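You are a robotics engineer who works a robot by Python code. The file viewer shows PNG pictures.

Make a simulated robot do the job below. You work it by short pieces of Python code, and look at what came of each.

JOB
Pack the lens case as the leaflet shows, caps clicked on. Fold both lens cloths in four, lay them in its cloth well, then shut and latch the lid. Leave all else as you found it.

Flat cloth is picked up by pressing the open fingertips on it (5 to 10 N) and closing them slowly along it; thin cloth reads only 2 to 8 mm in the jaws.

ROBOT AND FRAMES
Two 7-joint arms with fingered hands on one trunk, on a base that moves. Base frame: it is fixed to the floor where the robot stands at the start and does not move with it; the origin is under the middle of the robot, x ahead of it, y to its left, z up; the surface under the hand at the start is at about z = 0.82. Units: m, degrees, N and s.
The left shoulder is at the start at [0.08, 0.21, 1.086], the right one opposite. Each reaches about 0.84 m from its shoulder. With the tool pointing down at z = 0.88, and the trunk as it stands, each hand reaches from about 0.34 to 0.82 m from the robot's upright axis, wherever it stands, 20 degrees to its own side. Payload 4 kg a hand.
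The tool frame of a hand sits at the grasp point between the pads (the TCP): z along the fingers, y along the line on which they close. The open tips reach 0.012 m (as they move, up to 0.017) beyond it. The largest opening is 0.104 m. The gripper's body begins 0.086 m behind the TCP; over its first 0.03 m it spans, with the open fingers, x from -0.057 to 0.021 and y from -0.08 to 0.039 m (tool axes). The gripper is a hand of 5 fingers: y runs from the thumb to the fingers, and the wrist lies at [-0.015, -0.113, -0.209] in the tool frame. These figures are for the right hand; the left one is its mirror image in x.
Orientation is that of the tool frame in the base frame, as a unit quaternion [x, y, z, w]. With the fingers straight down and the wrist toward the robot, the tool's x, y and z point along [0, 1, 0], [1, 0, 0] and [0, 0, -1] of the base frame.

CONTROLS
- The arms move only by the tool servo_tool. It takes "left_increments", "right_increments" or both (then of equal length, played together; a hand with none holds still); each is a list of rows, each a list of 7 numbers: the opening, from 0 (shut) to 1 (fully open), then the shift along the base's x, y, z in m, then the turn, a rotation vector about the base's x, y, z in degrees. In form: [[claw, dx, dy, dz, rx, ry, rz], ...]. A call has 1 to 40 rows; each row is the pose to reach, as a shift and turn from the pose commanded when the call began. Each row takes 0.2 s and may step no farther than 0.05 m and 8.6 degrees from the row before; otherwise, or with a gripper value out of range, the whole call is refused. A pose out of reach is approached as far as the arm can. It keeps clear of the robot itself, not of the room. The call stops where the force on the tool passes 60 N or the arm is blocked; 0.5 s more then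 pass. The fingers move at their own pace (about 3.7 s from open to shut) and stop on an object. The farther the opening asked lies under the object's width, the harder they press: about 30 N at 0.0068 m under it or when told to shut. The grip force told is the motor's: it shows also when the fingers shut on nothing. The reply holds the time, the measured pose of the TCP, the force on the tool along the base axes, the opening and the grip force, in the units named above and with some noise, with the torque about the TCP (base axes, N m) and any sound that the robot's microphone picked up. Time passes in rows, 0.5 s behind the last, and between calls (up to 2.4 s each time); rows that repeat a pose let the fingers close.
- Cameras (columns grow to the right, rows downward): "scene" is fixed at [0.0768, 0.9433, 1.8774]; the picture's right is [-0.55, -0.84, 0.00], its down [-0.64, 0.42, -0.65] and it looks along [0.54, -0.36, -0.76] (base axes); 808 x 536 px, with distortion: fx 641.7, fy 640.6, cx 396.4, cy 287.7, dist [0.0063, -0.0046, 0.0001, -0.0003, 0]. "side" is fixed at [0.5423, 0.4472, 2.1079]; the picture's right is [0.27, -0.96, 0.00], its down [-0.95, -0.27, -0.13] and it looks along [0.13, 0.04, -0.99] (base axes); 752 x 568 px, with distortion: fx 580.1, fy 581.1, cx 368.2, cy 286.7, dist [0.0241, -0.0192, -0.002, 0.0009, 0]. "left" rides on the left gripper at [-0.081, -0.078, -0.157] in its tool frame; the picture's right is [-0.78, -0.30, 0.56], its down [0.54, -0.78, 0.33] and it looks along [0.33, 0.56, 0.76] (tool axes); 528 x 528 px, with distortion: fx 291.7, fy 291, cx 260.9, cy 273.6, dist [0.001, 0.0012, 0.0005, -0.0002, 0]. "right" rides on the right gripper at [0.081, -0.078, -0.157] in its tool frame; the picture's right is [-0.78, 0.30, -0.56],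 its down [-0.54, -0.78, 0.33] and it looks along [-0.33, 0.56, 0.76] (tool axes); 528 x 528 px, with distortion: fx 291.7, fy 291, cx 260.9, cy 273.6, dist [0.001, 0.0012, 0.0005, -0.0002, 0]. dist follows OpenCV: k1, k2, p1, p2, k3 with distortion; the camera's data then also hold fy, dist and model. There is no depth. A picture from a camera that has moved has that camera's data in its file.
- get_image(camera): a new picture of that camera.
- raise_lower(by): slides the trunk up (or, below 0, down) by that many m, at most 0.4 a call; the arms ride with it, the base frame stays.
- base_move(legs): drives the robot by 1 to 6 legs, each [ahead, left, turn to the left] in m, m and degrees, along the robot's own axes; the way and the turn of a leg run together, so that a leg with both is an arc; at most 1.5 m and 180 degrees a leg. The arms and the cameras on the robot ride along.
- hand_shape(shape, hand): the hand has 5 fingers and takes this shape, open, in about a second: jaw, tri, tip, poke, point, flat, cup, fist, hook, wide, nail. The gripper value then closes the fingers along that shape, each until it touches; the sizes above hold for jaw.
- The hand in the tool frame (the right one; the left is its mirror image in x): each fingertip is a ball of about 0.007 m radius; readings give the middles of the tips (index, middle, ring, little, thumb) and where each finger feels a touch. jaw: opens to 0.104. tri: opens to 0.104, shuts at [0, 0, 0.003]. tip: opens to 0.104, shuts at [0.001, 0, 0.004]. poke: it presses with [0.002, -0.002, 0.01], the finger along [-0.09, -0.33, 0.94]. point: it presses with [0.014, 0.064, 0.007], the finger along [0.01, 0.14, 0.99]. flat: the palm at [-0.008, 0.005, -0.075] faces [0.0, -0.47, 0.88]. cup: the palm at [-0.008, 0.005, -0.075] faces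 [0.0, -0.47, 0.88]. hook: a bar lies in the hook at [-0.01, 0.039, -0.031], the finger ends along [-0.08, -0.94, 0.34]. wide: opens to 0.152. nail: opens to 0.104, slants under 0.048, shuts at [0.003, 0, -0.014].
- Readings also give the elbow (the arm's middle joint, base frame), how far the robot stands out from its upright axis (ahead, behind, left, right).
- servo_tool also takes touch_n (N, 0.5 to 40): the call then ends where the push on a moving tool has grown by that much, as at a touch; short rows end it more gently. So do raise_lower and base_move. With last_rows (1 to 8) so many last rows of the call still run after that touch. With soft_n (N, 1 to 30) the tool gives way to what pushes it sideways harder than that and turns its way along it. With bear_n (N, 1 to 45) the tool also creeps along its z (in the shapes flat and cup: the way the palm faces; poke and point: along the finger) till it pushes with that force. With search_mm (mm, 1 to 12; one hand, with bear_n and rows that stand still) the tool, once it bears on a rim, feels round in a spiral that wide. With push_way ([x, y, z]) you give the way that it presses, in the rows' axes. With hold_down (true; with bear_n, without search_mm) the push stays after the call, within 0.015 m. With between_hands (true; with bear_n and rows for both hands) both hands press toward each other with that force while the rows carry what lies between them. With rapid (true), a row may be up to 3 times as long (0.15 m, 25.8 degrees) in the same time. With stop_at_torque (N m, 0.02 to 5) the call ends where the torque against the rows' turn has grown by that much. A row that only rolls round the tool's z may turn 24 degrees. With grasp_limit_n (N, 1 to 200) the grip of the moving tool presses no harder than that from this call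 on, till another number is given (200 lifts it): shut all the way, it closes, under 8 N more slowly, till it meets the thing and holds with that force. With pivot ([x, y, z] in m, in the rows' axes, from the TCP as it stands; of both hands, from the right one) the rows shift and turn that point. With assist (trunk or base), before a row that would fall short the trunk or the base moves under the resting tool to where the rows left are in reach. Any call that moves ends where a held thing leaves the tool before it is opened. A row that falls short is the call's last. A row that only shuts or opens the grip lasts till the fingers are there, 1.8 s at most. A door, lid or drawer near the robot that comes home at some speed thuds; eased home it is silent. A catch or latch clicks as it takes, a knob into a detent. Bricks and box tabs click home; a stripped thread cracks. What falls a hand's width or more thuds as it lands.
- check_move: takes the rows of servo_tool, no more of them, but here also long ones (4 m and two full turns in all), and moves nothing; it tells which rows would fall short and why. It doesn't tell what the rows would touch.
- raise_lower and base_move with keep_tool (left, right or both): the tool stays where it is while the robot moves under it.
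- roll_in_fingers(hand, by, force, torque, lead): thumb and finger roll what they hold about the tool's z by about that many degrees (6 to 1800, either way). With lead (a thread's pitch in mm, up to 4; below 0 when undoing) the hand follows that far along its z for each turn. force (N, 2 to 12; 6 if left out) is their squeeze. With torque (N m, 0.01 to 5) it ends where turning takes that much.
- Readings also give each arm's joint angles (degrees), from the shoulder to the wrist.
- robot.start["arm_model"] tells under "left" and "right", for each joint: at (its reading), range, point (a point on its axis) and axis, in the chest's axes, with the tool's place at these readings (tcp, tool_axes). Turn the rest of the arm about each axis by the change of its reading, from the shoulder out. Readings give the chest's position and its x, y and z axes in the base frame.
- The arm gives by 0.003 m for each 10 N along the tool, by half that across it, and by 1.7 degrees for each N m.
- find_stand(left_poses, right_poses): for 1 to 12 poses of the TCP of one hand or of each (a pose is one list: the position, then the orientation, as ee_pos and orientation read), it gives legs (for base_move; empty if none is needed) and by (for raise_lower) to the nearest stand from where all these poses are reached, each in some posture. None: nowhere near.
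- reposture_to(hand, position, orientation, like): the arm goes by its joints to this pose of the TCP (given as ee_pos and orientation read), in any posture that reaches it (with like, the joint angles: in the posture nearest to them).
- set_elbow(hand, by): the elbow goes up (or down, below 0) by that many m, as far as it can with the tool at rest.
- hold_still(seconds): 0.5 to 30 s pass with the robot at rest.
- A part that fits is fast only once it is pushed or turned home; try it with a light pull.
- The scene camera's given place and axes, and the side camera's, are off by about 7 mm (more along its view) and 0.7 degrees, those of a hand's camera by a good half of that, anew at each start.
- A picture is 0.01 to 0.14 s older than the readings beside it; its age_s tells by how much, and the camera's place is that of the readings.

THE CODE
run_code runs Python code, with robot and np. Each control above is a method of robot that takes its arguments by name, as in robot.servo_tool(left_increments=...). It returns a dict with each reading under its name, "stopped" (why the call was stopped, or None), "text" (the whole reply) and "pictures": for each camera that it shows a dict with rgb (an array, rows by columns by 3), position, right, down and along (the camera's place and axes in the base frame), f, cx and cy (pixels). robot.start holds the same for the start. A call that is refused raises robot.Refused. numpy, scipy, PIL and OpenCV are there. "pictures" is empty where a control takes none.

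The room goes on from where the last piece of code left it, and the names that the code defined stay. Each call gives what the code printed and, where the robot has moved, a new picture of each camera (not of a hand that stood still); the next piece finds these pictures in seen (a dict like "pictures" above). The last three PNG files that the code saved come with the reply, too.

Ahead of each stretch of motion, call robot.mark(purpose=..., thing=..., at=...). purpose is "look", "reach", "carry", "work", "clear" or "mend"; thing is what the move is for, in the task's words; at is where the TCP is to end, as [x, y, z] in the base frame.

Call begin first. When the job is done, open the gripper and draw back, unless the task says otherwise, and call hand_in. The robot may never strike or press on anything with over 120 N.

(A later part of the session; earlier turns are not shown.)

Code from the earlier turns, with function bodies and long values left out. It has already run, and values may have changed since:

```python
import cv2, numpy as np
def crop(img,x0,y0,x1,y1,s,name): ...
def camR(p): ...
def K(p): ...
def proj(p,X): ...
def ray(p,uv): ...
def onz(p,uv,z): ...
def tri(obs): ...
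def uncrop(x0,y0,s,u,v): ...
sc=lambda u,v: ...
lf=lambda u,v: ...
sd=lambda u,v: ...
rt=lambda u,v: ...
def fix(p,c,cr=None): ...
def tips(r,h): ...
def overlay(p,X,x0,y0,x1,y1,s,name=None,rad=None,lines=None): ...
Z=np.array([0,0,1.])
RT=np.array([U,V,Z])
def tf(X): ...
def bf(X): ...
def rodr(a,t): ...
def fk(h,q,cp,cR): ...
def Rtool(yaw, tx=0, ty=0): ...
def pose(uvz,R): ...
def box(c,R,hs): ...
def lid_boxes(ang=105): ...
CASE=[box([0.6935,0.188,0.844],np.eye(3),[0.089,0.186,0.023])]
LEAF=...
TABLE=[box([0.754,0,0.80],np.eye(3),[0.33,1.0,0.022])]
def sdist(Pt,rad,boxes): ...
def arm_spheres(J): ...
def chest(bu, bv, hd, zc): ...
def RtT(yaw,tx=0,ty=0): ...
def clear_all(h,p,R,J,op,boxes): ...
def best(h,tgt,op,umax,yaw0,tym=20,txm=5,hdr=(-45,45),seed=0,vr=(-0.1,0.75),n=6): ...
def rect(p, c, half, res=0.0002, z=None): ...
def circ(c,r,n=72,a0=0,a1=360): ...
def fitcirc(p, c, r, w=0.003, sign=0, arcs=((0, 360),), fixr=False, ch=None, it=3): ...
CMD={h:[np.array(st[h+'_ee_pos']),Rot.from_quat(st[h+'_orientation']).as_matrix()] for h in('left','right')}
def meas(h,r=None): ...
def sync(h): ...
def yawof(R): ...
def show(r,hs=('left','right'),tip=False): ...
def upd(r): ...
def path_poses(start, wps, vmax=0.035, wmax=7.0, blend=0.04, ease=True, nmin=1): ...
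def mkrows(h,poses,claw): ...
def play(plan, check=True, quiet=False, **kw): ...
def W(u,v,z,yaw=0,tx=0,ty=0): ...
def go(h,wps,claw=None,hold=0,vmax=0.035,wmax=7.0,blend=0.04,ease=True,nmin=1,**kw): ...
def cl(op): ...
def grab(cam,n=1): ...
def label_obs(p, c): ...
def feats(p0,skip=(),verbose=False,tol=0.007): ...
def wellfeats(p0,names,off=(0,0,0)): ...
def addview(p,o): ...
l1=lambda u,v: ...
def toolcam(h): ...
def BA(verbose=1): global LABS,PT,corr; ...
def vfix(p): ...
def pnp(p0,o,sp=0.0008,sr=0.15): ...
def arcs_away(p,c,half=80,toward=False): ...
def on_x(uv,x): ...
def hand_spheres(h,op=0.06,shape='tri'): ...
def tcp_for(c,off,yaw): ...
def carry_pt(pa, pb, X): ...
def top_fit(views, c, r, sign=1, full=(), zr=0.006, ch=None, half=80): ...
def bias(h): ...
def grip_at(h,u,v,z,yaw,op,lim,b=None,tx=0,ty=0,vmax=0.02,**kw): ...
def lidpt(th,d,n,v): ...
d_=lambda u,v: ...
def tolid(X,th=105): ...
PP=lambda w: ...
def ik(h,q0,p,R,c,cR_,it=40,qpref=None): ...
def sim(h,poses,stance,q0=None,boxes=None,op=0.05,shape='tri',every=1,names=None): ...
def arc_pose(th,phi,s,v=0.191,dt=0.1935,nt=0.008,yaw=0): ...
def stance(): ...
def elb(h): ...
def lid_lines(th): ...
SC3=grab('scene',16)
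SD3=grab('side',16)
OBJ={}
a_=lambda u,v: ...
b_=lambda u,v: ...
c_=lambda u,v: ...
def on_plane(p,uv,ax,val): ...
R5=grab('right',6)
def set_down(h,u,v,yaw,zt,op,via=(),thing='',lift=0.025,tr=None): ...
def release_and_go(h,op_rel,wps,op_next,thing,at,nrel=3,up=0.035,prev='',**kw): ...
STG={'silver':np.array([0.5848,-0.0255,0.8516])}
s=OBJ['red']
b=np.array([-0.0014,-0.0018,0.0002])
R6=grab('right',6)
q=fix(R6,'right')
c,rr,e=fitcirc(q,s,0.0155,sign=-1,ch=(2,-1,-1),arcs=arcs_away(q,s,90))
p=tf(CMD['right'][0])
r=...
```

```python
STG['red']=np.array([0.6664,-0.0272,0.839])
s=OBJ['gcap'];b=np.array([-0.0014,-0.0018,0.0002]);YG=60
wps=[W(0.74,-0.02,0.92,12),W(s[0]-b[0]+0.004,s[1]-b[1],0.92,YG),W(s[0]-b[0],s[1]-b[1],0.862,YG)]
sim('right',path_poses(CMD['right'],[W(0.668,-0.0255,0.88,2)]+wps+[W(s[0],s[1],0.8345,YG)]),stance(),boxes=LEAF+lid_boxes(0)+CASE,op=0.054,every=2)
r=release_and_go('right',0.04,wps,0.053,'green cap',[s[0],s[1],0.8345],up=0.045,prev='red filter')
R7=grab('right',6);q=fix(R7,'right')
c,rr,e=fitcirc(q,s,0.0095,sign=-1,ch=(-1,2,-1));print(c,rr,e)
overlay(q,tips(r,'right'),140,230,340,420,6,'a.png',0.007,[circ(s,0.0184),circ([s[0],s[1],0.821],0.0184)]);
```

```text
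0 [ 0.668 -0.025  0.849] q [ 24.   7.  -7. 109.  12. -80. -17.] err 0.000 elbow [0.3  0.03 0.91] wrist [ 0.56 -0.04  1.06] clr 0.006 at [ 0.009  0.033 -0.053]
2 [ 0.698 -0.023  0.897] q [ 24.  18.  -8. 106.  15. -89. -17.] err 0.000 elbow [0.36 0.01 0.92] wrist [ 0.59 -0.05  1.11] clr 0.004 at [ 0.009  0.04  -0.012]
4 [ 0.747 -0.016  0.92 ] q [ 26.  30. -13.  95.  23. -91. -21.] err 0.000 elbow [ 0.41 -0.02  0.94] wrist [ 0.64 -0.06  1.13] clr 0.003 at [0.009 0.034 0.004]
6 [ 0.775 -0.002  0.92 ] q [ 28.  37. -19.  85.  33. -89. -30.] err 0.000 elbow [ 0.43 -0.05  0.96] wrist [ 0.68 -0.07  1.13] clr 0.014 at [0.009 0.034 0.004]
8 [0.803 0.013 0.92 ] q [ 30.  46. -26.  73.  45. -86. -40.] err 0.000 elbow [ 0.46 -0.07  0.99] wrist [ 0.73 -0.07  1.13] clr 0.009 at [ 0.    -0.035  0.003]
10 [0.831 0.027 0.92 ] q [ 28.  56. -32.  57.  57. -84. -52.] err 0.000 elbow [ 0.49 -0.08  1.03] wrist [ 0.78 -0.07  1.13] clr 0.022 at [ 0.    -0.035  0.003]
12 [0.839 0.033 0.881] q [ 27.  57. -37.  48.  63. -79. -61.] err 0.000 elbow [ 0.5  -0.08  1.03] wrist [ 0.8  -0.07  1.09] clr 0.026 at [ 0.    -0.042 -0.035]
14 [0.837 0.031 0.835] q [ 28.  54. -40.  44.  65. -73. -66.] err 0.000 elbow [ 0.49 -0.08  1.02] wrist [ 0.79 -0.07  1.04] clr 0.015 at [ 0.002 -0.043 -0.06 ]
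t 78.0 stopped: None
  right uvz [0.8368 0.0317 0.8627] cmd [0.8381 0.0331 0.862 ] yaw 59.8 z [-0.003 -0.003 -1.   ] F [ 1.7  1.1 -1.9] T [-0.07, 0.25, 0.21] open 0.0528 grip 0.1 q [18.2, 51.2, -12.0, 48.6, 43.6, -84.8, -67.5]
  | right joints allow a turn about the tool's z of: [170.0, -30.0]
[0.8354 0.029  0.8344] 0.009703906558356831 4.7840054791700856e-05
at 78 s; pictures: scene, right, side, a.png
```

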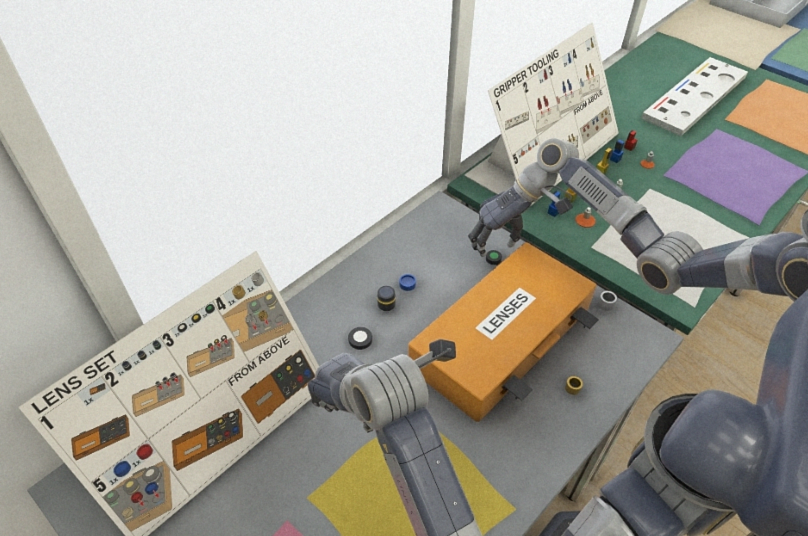

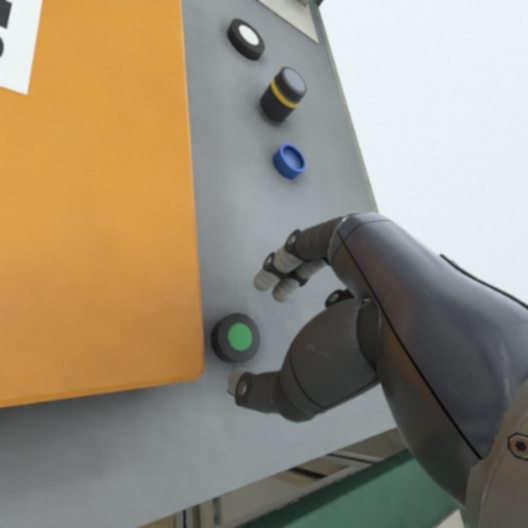

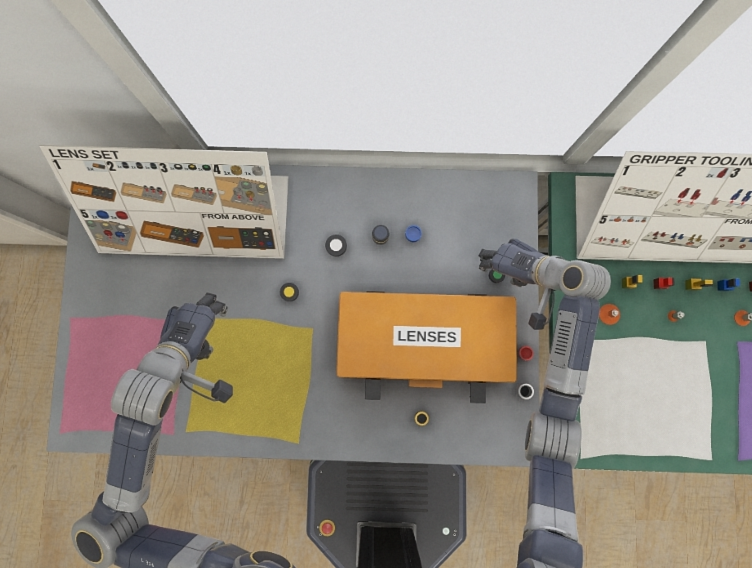

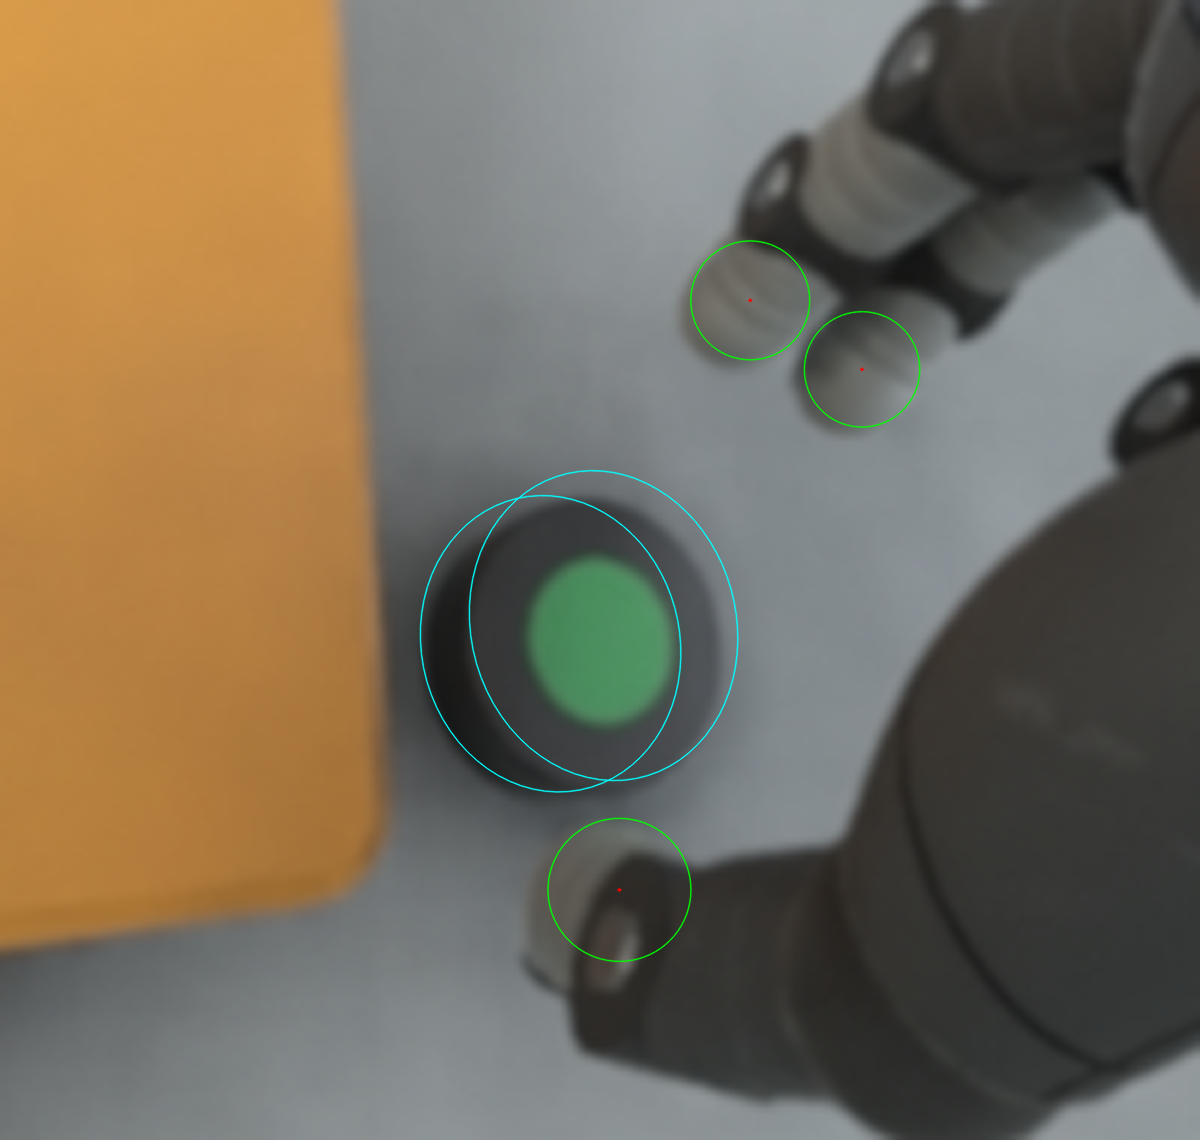

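```python
r=grip_at('right',0.8359,0.0299,0.8345,YG,0.05,10,b=np.array([-0.0013,-0.0014,0.0005]))
assert 0.024<r['right_opening']<0.04
R8=grab('right',6);q=fix(R8,'right')
print(fitcirc(q,[0.8354,0.029,0.8344],0.0097,sign=-1,ch=(-1,2,-1)))
p=tf(CMD['right'][0])
via=[W(0.845,-0.015,p[2]+0.03,35),W(0.815,-0.0275,p[2]+0.03,8)]
sim('right',path_poses(CMD['right'],[W(p[0],p[1],p[2]+0.03,YG)]+via+[W(0.742,-0.0275,p[2]+0.03,2),W(0.742,-0.0275,p[2],2)],blend=0.02),stance(),boxes=LEAF+CASE+[box([0.692,0.191,0.86],np.eye(3),[0.0895,0.186,0.0385])],op=0.035,every=1)
```

```text
t 80.9 stopped: None
  right uvz [0.8359 0.0303 0.835 ] cmd [0.8372 0.0313 0.834 ] yaw 59.8 z [-0.003 -0.003 -1.   ] F [ 1.4  0.2 -0.1] T [0.04, 0.2, 0.2] open 0.0281 grip 8.0 q [18.1, 49.8, -11.8, 45.5, 43.7, -81.5, -70.4]
  | left_mean force: [-1.13, 2.14, 0.0]
  | right_mean force: [1.3, 0.41, -0.34]
  | right joints allow a turn about the tool's z of: [170.0, -30.0]
[[0.0091, 0.0201, 0.0042], [-0.008, 0.0227, 0.0037], [-0.0243, -0.0066, -0.062], [-0.0359, -0.0065, -0.067], [-0.0009, -0.0232, 0.0028]]
(array([0.8346, 0.0267, 0.8344]), np.float64(0.009661044102426181), np.float64(4.3974888460435874e-05))
0 [0.837 0.031 0.848] q [ 19.  51. -14.  46.  45. -82. -69.] err 0.000 elbow [ 0.5  -0.04  1.01] wrist [ 0.79 -0.07  1.06] clr 0.019 at [ 0.002 -0.041 -0.06 ]
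1 [0.838 0.025 0.864] q [ 20.  51. -16.  49.  46. -82. -64.] err 0.000 elbow [ 0.5  -0.04  1.01] wrist [ 0.79 -0.08  1.07] clr 0.026 at [ 0.002 -0.041 -0.06 ]
2 [0.84  0.013 0.864] q [ 22.  50. -18.  52.  45. -80. -58.] err 0.000 elbow [ 0.49 -0.05  1.  ] wrist [ 0.78 -0.08  1.07] clr 0.029 at [ 0.    -0.036 -0.035]
3 [0.842 0.    0.864] q [ 24.  48. -19.  55.  43. -78. -52.] err 0.000 elbow [ 0.48 -0.05  1.  ] wrist [ 0.77 -0.09  1.07] clr 0.033 at [ 0.002 -0.041 -0.06 ]
4 [ 0.844 -0.011  0.864] q [ 25.  47. -20.  57.  41. -75. -45.] err 0.000 elbow [ 0.47 -0.06  0.99] wrist [ 0.76 -0.09  1.07] clr 0.038 at [ 0.002 -0.041 -0.06 ]
5 [ 0.839 -0.017  0.864] q [ 27.  44. -21.  62.  37. -74. -38.] err 0.000 elbow [ 0.46 -0.06  0.98] wrist [ 0.75 -0.09  1.07] clr 0.036 at [ 0.002 -0.041 -0.06 ]
6 [ 0.832 -0.02   0.864] q [ 28.  41. -23.  67.  33. -73. -30.] err 0.000 elbow [ 0.45 -0.05  0.97] wrist [ 0.73 -0.08  1.07] clr 0.031 at [ 0.    -0.036 -0.035]
7 [ 0.825 -0.023  0.864] q [ 29.  39. -24.  71.  29. -73. -22.] err 0.000 elbow [ 0.44 -0.05  0.97] wrist [ 0.72 -0.07  1.07] clr 0.028 at [ 0.    -0.036 -0.035]
8 [ 0.817 -0.026  0.864] q [ 29.  36. -24.  75.  24. -73. -14.] err 0.000 elbow [ 0.43 -0.05  0.96] wrist [ 0.71 -0.06  1.07] clr 0.026 at [ 0.    -0.036 -0.035]
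9 [ 0.793 -0.027  0.864] q [ 31.  32. -25.  83.  20. -75. -10.] err 0.000 elbow [ 0.41 -0.04  0.95] wrist [ 0.68 -0.05  1.07] clr 0.024 at [ 0.    -0.026  0.003]
10 [ 0.76  -0.028  0.864] q [ 34.  26. -26.  91.  17. -77.  -8.] err 0.000 elbow [ 0.38 -0.03  0.93] wrist [ 0.65 -0.05  1.07] clr 0.012 at [0.009 0.024 0.004]
11 [ 0.742 -0.028  0.848] q [ 35.  21. -27.  94.  15. -76.  -8.] err 0.000 elbow [ 0.36 -0.02  0.92] wrist [ 0.63 -0.05  1.06] clr 0.011 at [ 0.009  0.033 -0.012]
12 [ 0.742 -0.028  0.834] q [ 36.  20. -27.  92.  15. -73.  -8.] err 0.000 elbow [ 0.36 -0.02  0.92] wrist [ 0.63 -0.05  1.04] clr 0.009 at [ 0.009  0.042 -0.033]
at 81 s; pictures: scene, right, side
```

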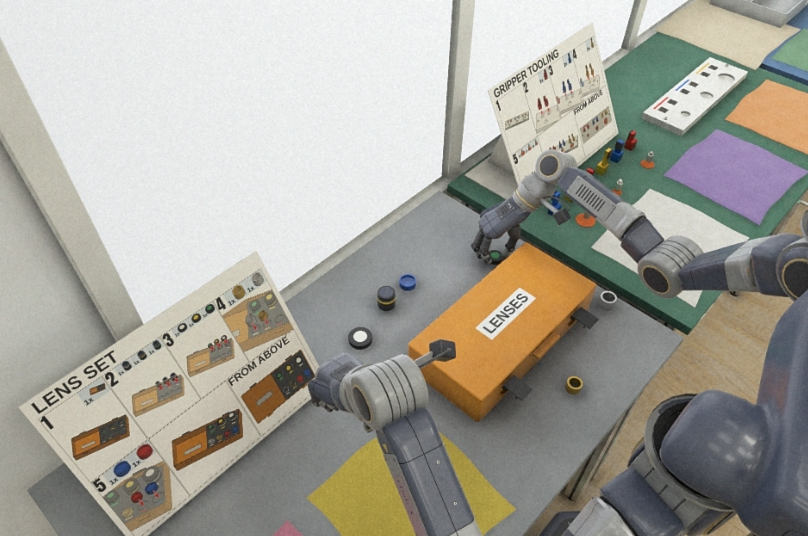

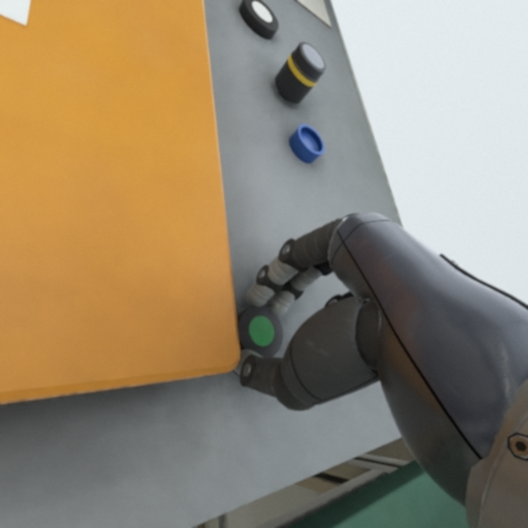

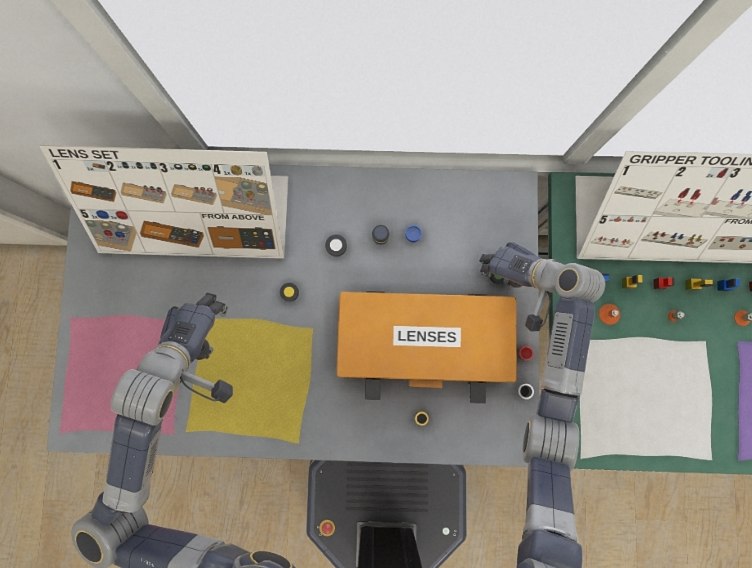

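```python
r=set_down('right',0.746,-0.027,2,p[2],0.05,via=via,thing='green cap, out from behind the lid',tr=p[2]+0.03);print(elb('right'))
STG['gcap']=tf(meas('right')[0])+[-0.002,0,0]
# refine the right camera with the parts seen from it
def objfeat(p0,k,c,r_,**kw):
    p=fix(p0,p0['cam']);kw2=dict(kw);far=kw2.pop('far',False)
    cc,rr,e=fitcirc(p,c,r_,arcs=arcs_away(p,c,90) if far else((0,360),),**kw2)
    return {k:(proj(p,bf(cc))[0],0.25)}
FE={'o_gcap':(OBJ['gcap'],0.0095,dict(sign=-1,ch=(-1,2,-1))),'o_wcap':(OBJ['wcap'],0.0138,dict(sign=-1)),'o_red':(OBJ['red'],0.0155,dict(sign=-1,ch=(2,-1,-1),far=True)),'o_blue':(OBJ['blue'],0.018,dict(sign=-1,ch=(-1,-1,2),far=True)),'o_silver':(OBJ['silver'],0.0118,dict(sign=1))}
def of(p,ks):
    o={}
    for k in ks: o.update(objfeat(p,k,FE[k][0],FE[k][1],**FE[k][2]))
    return o
addview(SC3,of(SC3,FE));addview(SD3,of(SD3,FE))
addview(R5,of(R5,['o_red','o_silver']));addview(R6,of(R6,['o_red','o_blue']));addview(R7,of(R7,['o_gcap','o_blue','o_wcap']))
BA(2)
```

```text
t 84.0 stopped: None
  right uvz [ 0.7443 -0.0288  0.8414] cmd [ 0.746 -0.027  0.841] yaw 1.8 z [-0.003  0.    -1.   ] F [ 1.6 -0.2  1.1] T [-0.04, 0.24, 0.2] open 0.0274 grip 10.4 q [21.3, 19.3, -8.1, 92.9, 11.6, -76.1, -13.5]
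  | right joints allow a turn about the tool's z of: [180.0, -160.0]
t 85.2 stopped: None
  right uvz [ 0.7446 -0.0282  0.8344] cmd [ 0.746 -0.027  0.832] yaw 2.0 z [-0.002 -0.001 -1.   ] F [ 1.8 -0.6  4.2] T [0.02, 0.33, 0.16] open 0.0281 grip 9.8 q [21.2, 18.8, -8.1, 92.0, 11.6, -74.7, -13.8]
  | right joints allow a turn about the tool's z of: [180.0, -160.0]
[0.363 0.009 0.92 ]
cost 42.1 n 507
scene [-5.9 -4.4  5.2] [-0.    0.62  0.44] sd [2.8 2.8 2.3]
side [-0.9  1.1 -6.4] [ 0.21  0.35 -0.24] sd [3.3 3.4 2.1]
left [-2.1 -0.6 -0.7] [ 0.23 -0.4   0.54] sd [0.6 0.6 1.4]
right [-1.1  1.   3.7] [0.05 0.31 0.03] sd [0.7 0.6 1.3]
green [0.7403 0.1664 0.8522]; yel [0.7403 0.1074 0.8522]; white [0.7398 0.0434 0.8522]; silver [0.6544 0.1736 0.8521]; brass [0.6542 0.1286 0.8522]; red [0.6541 0.0837 0.8522]; blue [0.6539 0.0357 0.8522]; 
left [ 0.1  0.4 -0.2] [ 0.02 -0.07 -0.14]
right [-0.2  0.2  0.2] [ 0.06 -0.   -0.01]
scene [-0.  0. -0.] [ 0. -0.  0.]
side [ 0.  0. -0.] [-0. -0.  0.]
left [-0.1 -0.  -0. ] [-0.02 -0.    0.01]
left [-0.2 -0.1 -0.1] [-0.    0.02  0.03]
left [ 0.2 -0.   0.2] [ 0.01 -0.02  0.06]
left [ 0.1 -0.2  0.1] [ 0.03 -0.    0.07]
right [0. 0. 0.] [-0.02  0.02  0.01]
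right [ 0.  -0.1  0. ] [-0.02  0.03  0.01]
scene [ 0. -0. -0.] [-0. -0.  0.]
side [-0.  0.  0.] [ 0. -0.  0.]
right [-0.  -0.  -0.1] [-0.  0. -0.]
right [ 0.2  0.  -0.1] [-0.   -0.01  0.02]
right [ 0.2 -0.3  0. ] [-0.03 -0.03 -0.01]
brass [0.5191 0.1942 0.8394]; cl_a [0.7058 0.3307 0.8248]; cl_b [0.7043 0.2408 0.8248]; cl_c [0.6791 0.2413 0.8248]; cl_d [0.6797 0.3316 0.8248]; glens [0.5538 0.0129 0.8564]; lidL [0.8338 0.374  1.0358]; lidLb [0.7887 0.3736 0.8752]; lidR [0.834  0.0075 1.0361]; lidRb [0.7908 0.0066 0.8705]; o_blue [0.9266 0.2188 0.8355]; o_gcap [0.8378 0.0301 0.8316]; o_red [0.9335 0.0751 0.8361]; o_silver [ 0.9628 -0.0113  0.847 ]; o_wcap [0.8954 0.3929 0.8321]; rimBL [0.7783 0.3734 0.8651]; rimBR [0.7778 0.0083 0.8651]; rimFL [0.6062 0.3742 0.8651]; rimFR [0.6068 0.0073 0.8651]; silver [ 0.9628 -0.0118  0.8459]; wcap [0.8957 0.3935 0.8321]; wlens [0.5227 0.3402 0.8712]; ycap [0.7864 0.4937 0.8328]; ycorner [0.7076 0.4377 0.8213];
at 85 s; pictures: scene, right, side
```

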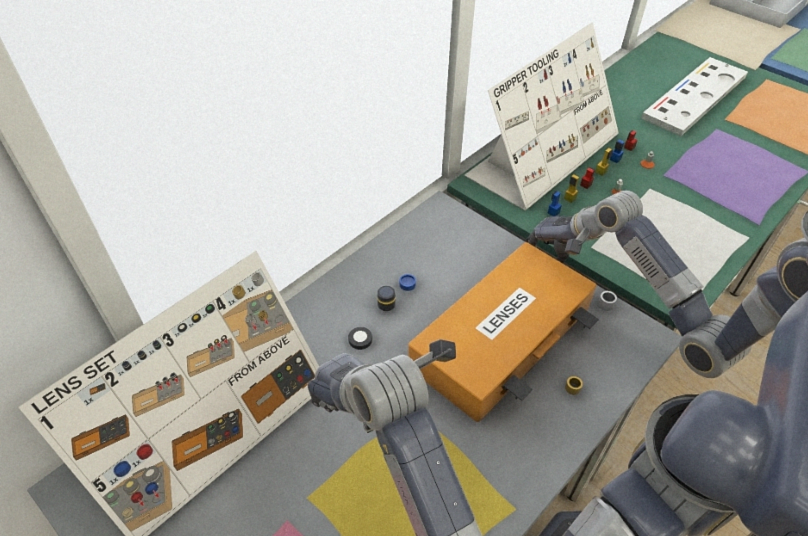

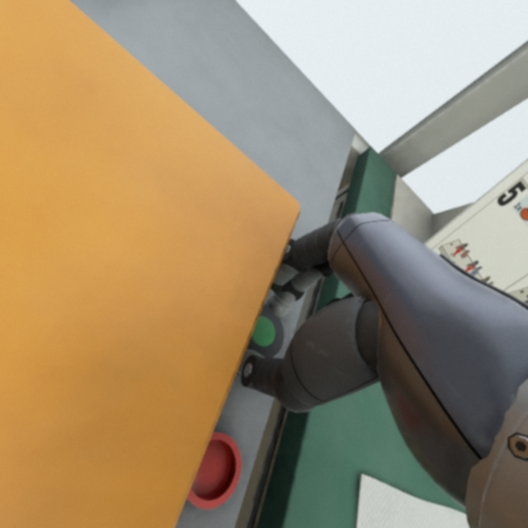

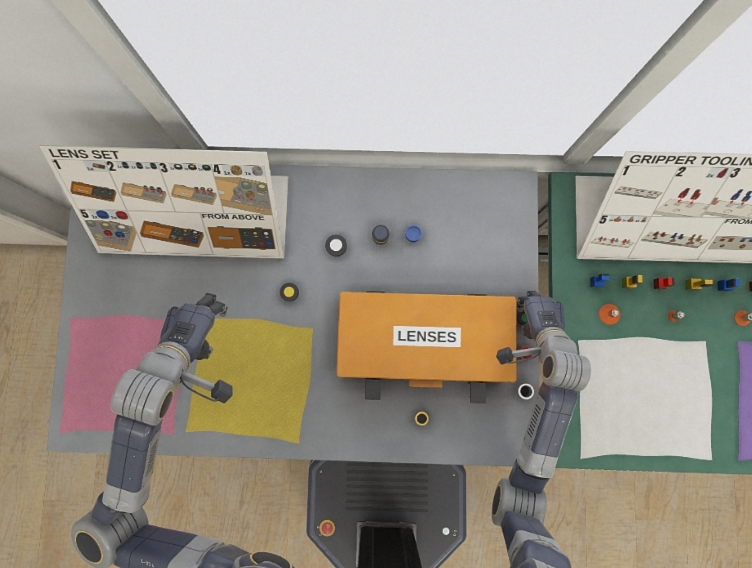

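```python
for k in('gcap','wcap','red','blue','silver'): OBJ[k]=tf(PT['o_'+k])
ZT=0.8195
s=OBJ['blue'];b=np.array([-0.0014,-0.0015,0.0002]);YB=14
wps=[W(0.755,-0.027,0.925,2),W(s[0]-b[0]-0.005,s[1]-b[1]-0.01,0.925,YB),W(s[0]-b[0],s[1]-b[1],0.866,YB)]
r=release_and_go('right',0.046,wps,0.053,'blue filter',[s[0],s[1],0.834],up=0.06,prev='green cap')
R9=grab('right',6);q=fix(R9,'right')
c,rr,e=fitcirc(q,s,0.018,sign=-1,ch=(-1,-1,2),arcs=arcs_away(q,s,90));print(c,rr,e)
OBJ['ylens'],yr=top_fit([fix(SD3,'side'),fix(SC3,'scene'),q,vfix(R7)],[0.918,0.293,0.865],0.018)
overlay(q,tips(r,'right'),60,200,340,420,5,'a.png',0.007,[circ(s,0.018),circ([s[0],s[1],ZT],0.018),circ(OBJ['ylens'],yr)]);
```

```text
t 90.2 stopped: None
  right uvz [0.9261 0.2187 0.8664] cmd [0.928  0.2203 0.866 ] yaw 13.6 z [ 0.  0. -1.] F [ 0.8 -0.4  0.3] T [0.08, 0.26, 0.14] open 0.0528 grip 0.0 q [-9.3, 59.1, -15.8, 35.6, 9.8, -56.5, 6.2]
  | right joints allow a turn about the tool's z of: [50.0, -40.0]
[0.9264 0.2189 0.8355] 0.017974087435541453 3.8387691138414136e-05
top [0.9181 0.2932 0.8663] r [18.18 17.93 17.9  16.26] [[0.0, -0.2], [0.1, -0.3], [0.1, -0.8], [-1.1, 0.0]]
at 90 s; pictures: scene, right, side, a.png
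```

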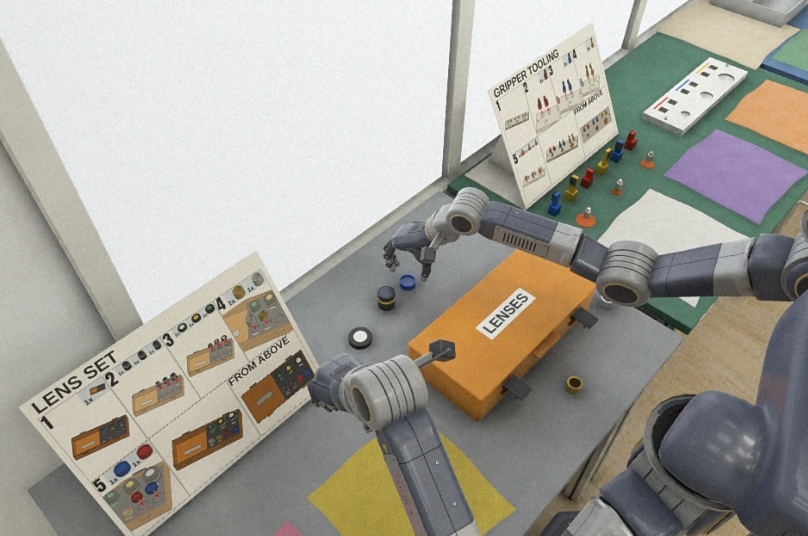

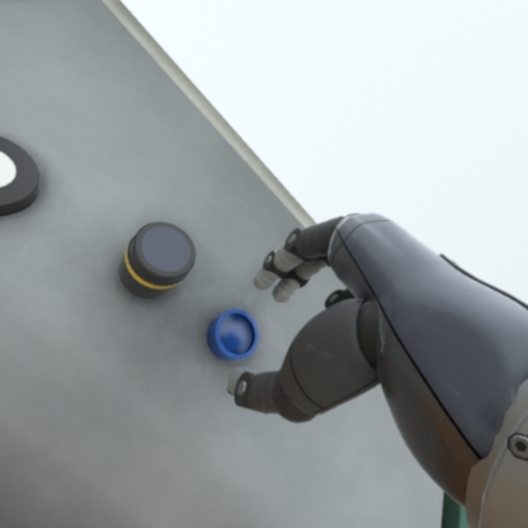

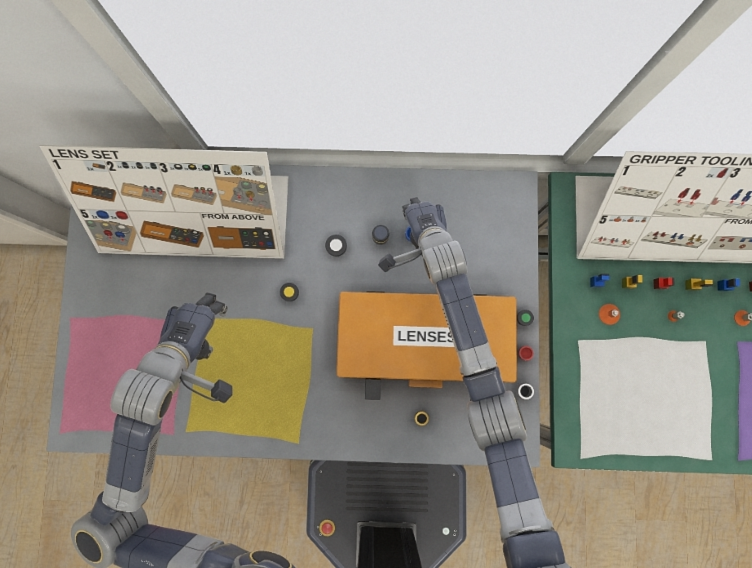

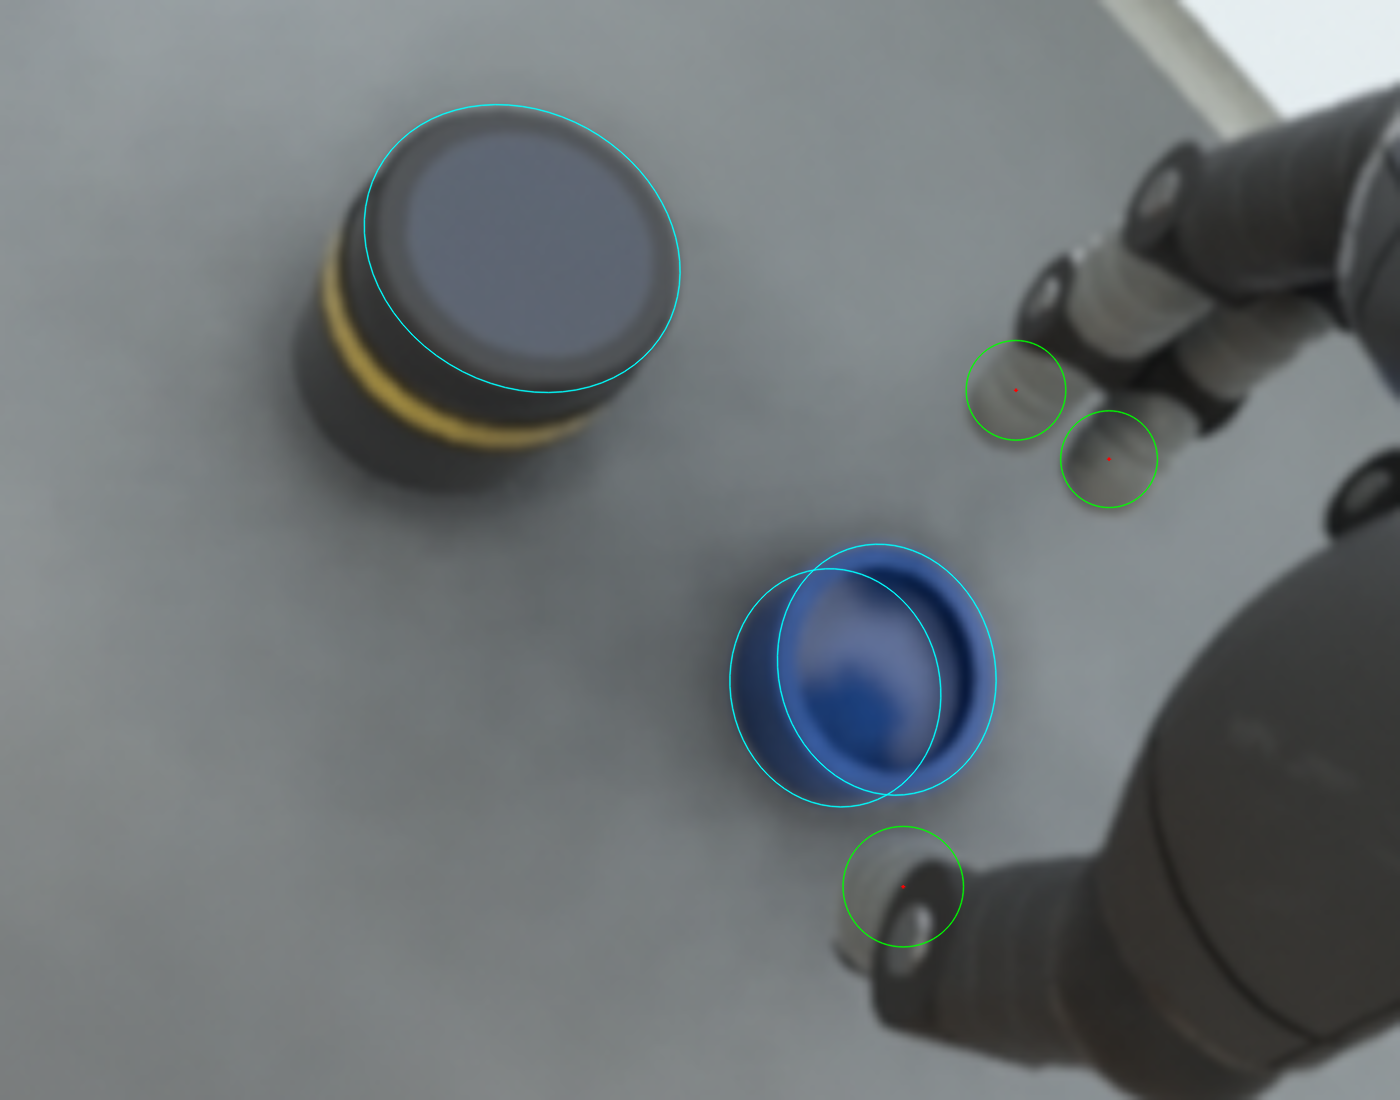

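```python
r=grip_at('right',0.927,0.219,0.834,YB,0.05,10,b=np.array([-0.0017,-0.0015,0.0004]))
assert 0.024<r['right_opening']<0.04
p=tf(CMD['right'][0])
sim('right',path_poses(CMD['right'],[W(p[0],p[1],0.93,YB),W(0.515,0.003,0.93,35),W(0.515,0.003,p[2],35)],blend=0.02),stance(),boxes=TABLE+lid_boxes(0),op=0.035,every=3)
r=set_down('right',0.515,0.003,35,p[2],0.05,thing='blue filter, out from behind the lid',tr=0.93);print(elb('right'))
```

```text
t 93.3 stopped: None
  right uvz [0.9273 0.2184 0.8341] cmd [0.9287 0.2205 0.8336] yaw 13.7 z [-0.001 -0.001 -1.   ] F [1.4 0.3 0.8] T [-0.13, 0.19, 0.21] open 0.0293 grip 9.7 q [-10.0, 58.5, -15.7, 30.2, 9.8, -50.8, 5.7]
  | left_mean force: [-0.67, 1.43, 0.49]
  | right_mean force: [1.26, 0.54, 0.78]
  | right joints allow a turn about the tool's z of: [40.0, -30.0]
[[0.0091, 0.0206, 0.0048], [-0.0091, 0.0213, 0.0043], [-0.0236, -0.0085, -0.0619], [-0.0357, -0.0082, -0.0679], [-0.0001, -0.0231, 0.003]]
0 [0.929 0.221 0.848] q [-10.  60. -16.  29.  10. -52.   5.] err 0.000 elbow [0.54 0.08 1.04] wrist [0.82 0.18 1.06] clr 0.015 at [0.009 0.024 0.004]
3 [0.913 0.212 0.93 ] q [ -8.  60. -16.  46.  11. -68.   5.] err 0.000 elbow [0.54 0.07 1.04] wrist [0.81 0.17 1.14] clr 0.093 at arm4
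6 [0.825 0.166 0.93 ] q [  2.  43. -18.  77.  14. -81.  -1.] err 0.000 elbow [0.48 0.03 0.98] wrist [0.72 0.11 1.14] clr 0.020 at [ 0.    -0.026  0.003]
9 [0.737 0.119 0.93 ] q [ 14.  30. -22. 100.  19. -91.  -8.] err 0.000 elbow [0.42 0.   0.94] wrist [0.64 0.06 1.14] clr 0.013 at [0.009 0.024 0.004]
12 [0.648 0.073 0.93 ] q [ 31.  18. -27. 118.  26. -99. -19.] err 0.000 elbow [ 0.35 -0.01  0.92] wrist [0.56 0.01 1.14] clr 0.013 at [0.009 0.024 0.004]
15 [0.56  0.027 0.93 ] q [  51.    6.  -26.  131.   35. -109.  -37.] err 0.000 elbow [0.29 0.03 0.91] wrist [ 0.47 -0.05  1.14] clr 0.020 at [-0.009  0.024  0.004]
18 [0.515 0.003 0.881] q [  51.   -9.  -11.  130.   36. -107.  -60.] err 0.000 elbow [0.25 0.09 0.92] wrist [ 0.43 -0.07  1.09] clr 0.029 at [ 0.009  0.042 -0.033]
20 [0.515 0.003 0.834] q [ 43. -15.  -3. 124.  35. -97. -67.] err 0.000 elbow [0.22 0.1  0.93] wrist [ 0.43 -0.07  1.04] clr 0.000 at [0.009 0.024 0.004]
t 98.4 stopped: None
  right uvz [0.5134 0.0009 0.8417] cmd [0.515  0.003  0.8406] yaw 35.0 z [ 0.001 -0.006 -1.   ] F [-2.   0.4 -0.9] T [0.06, -0.24, -0.01] open 0.0289 grip 9.6 q [36.1, -14.4, 3.9, 125.4, 36.7, -97.4, -65.2]
  | right joints allow a turn about the tool's z of: [20.0, -20.0]
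t 99.5 stopped: None
  right uvz [0.5131 0.002  0.8334] cmd [0.515  0.003  0.8316] yaw 35.0 z [ 0.002 -0.004 -1.   ] F [-1.2 -0.3  3.4] T [-0.01, -0.04, 0.02] open 0.0289 grip 9.8 q [35.9, -15.4, 3.8, 124.2, 36.6, -95.5, -66.2]
  | right joints allow a turn about the tool's z of: [20.0, -30.0]
[0.211 0.098 0.927]
at 99 s; pictures: scene, right, side
```

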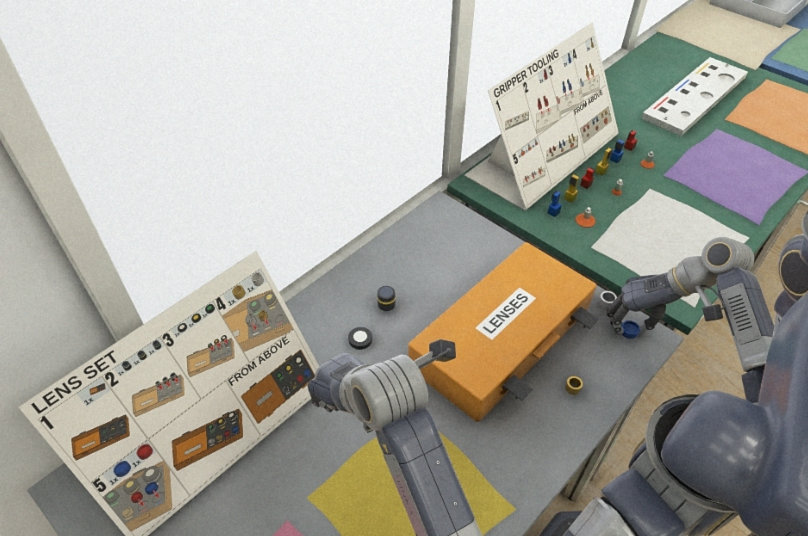

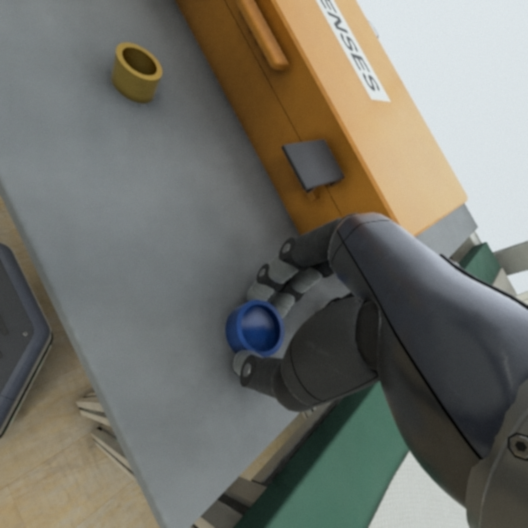

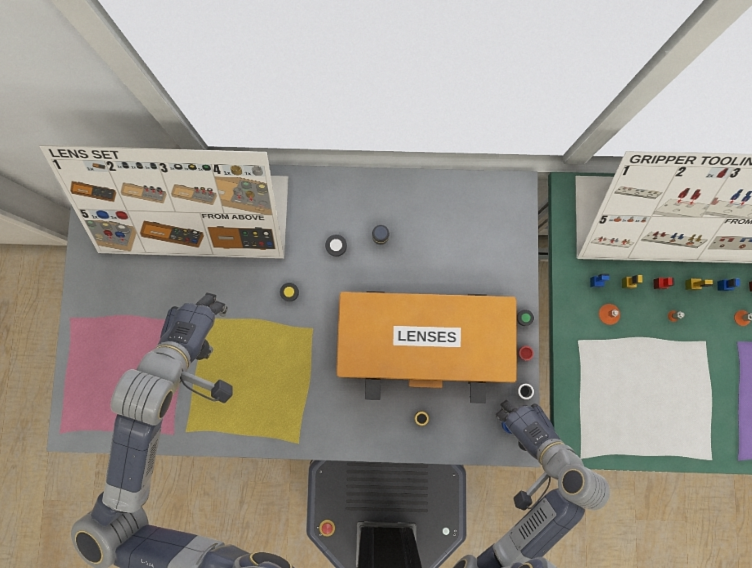

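```python
STG['blue']=np.array([0.512,0.001,0.8355])
bR=np.array([-0.0018,-0.0015,0.0005])
def arcR(th,phi,s,dt=0.191,nt=0.003,yaw=10):
    p,R=arc_pose(th,phi,s,dt=dt,nt=nt,yaw=yaw);return (p-bf(bR),R)
pre=arcR(0,48,0.08,dt=0.213,nt=-0.002)
p=tf(CMD['right'][0]);R0=CMD['right'][1]
robot.mark(purpose='clear',thing='blue filter',at=list(bf(p+[0,0,0.05])))
s0=(bf(p+[0,0,0.0012]),R0)
r=play({'right':([s0]*3+[(bf(p+[0,0,0.008]),R0)],cl(0.048))},quiet=True)
psR=path_poses(CMD['right'],[(bf(p+[0,0,0.06]),R0),(bf([0.55,0.08,0.935]),RT.T@rodr(Z,np.radians(22))@RtT(0,-18)),(pre[0]+[0,0,0.035],RT.T@rodr(Z,np.radians(10))@RtT(0,-38)),pre],blend=0.02)
sim('right',psR,stance(),boxes=TABLE+lid_boxes(0),op=0.06,every=2)
ins=[arcR(0,48,0.08,nt=-0.002)]+[arcR(t,np.interp(t,[0,10,27,42,55,65],[48,43,32,19,10,6]),0.08) for t in(5,12,20,30,40,50,60)]
print(robot.check_move(right_increments=mkrows('right',psR+ins,0.6))['text'][:600])
s=OBJ['ylens']
psL=path_poses(CMD['left'],[W(0.86,0.37,0.95,-14),W(s[0],s[1],0.925,-15),W(s[0],s[1],0.897,-15)])
robot.mark(purpose='reach',thing='yellow-banded lens (left), lip of the lid (right)',at=list(bf([s[0],s[1],0.863])))
r=play({'right':(psR,[cl(0.048)]*4+[cl(0.0665)]*(len(psR)-4)),'left':(psL,cl(0.058))});print(elb('right'),elb('left'))
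L9=grab('left',6);q=fix(L9,'left')
print(fitcirc(q,s,0.018,sign=1,arcs=arcs_away(q,s,85)))
overlay(q,tips(r,'left'),180,230,380,420,5,'a.png',0.007,[circ(s,0.018),circ([s[0],s[1],ZT],0.019)]);
R10=grab('right',6)
def lid_lines(th):
    L=[]
    for n in(0.0148,0.0205): L.append(bf([lidpt(th,d,n,v) for d,v in((0.182,0.157),(0.1978,0.157),(0.1978,0.226),(0.182,0.226))]))
    for n in(0.0,0.033): L.append(bf([lidpt(th,d,n,v) for d,v in((0.004,0.005),(0.182,0.005),(0.182,0.377),(0.004,0.377),(0.004,0.005))]))
    return L
overlay(fix(R10,'right'),tips(r,'right'),100,200,400,480,4,'b.png',0.007,lid_lines(0));
```

```text
0 [0.515 0.003 0.854] q [ 32. -13.   6. 127.  37. -99. -62.] err 0.000 elbow [0.22 0.09 0.92] wrist [ 0.43 -0.07  1.06] clr 0.016 at [ 0.009  0.046 -0.033]
2 [0.524 0.023 0.903] q [  26.  -11.    9.  134.   40. -100.  -51.] err 0.000 elbow [0.22 0.08 0.92] wrist [ 0.42 -0.06  1.1 ] clr 0.011 at [0.009 0.037 0.004]
4 [0.545 0.069 0.929] q [ 19. -23.   4. 141.  37. -78. -40.] err 0.000 elbow [0.16 0.08 0.94] wrist [ 0.4  -0.01  1.1 ] clr 0.029 at [-0.009  0.037  0.004]
6 [0.57  0.125 0.932] q [ 15. -35. -15. 139.  18. -47. -30.] err 0.000 elbow [0.11 0.08 0.98] wrist [0.39 0.05 1.07] clr 0.028 at [ 0.    -0.038  0.003]
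8 [0.596 0.185 0.927] q [ 23. -42. -37. 128.  -7. -20. -18.] err 0.000 elbow [0.09 0.11 1.  ] wrist [0.39 0.13 1.03] clr 0.014 at [ 0.    -0.038  0.003]
10 [0.601 0.197 0.892] q [ 20. -42. -33. 117.  -7.  -2. -15.] err 0.000 elbow [0.09 0.1  1.  ] wrist [0.38 0.14 0.97] clr 0.000 at [0.009 0.037 0.004]
every row is in reach
right fingertips at the last pose, as now bent (base frame): [[0.682, 0.388, 1.058], [0.689, 0.372, 1.058], [0.643, 0.333, 1.102], [0.644, 0.321, 1.107], [0.632, 0.356, 1.035]]
t 105.4 stopped: None
  right uvz [0.5992 0.1954 0.8919] cmd [0.6007 0.1973 0.8917] yaw 9.9 z [ 0.661  0.115 -0.742] F [-2.5  0.8 -0.7] T [0.1, -0.14, 0.04] open 0.0661 grip 0.0 q [18.9, -42.7, -32.0, 118.0, -10.5, -1.5, -10.8]
  left uvz [0.9179 0.2933 0.8963] cmd [0.9181 0.2932 0.897 ] yaw -15.0 z [ 0.004 -0.002 -1.   ] F [-1.2 -0.1  0.9] T [0.16, -0.27, 0.15] open 0.0574 grip 0.1 q [6.7, 70.5, -69.6, 42.5, 49.1, -53.1, 21.7]
  | left joints allow a turn about the tool's z of: [40.0, -60.0]
  | right joints allow a turn about the tool's z of: [0.0, -100.0]
[0.082 0.098 1.002] [0.565 0.513 1.104]
(array([0.919 , 0.2927, 0.8663]), np.float64(0.017811451677560222), np.float64(5.5983794574729555e-05))
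at 105 s; pictures: scene, right, left, side, a.png, b.png
```

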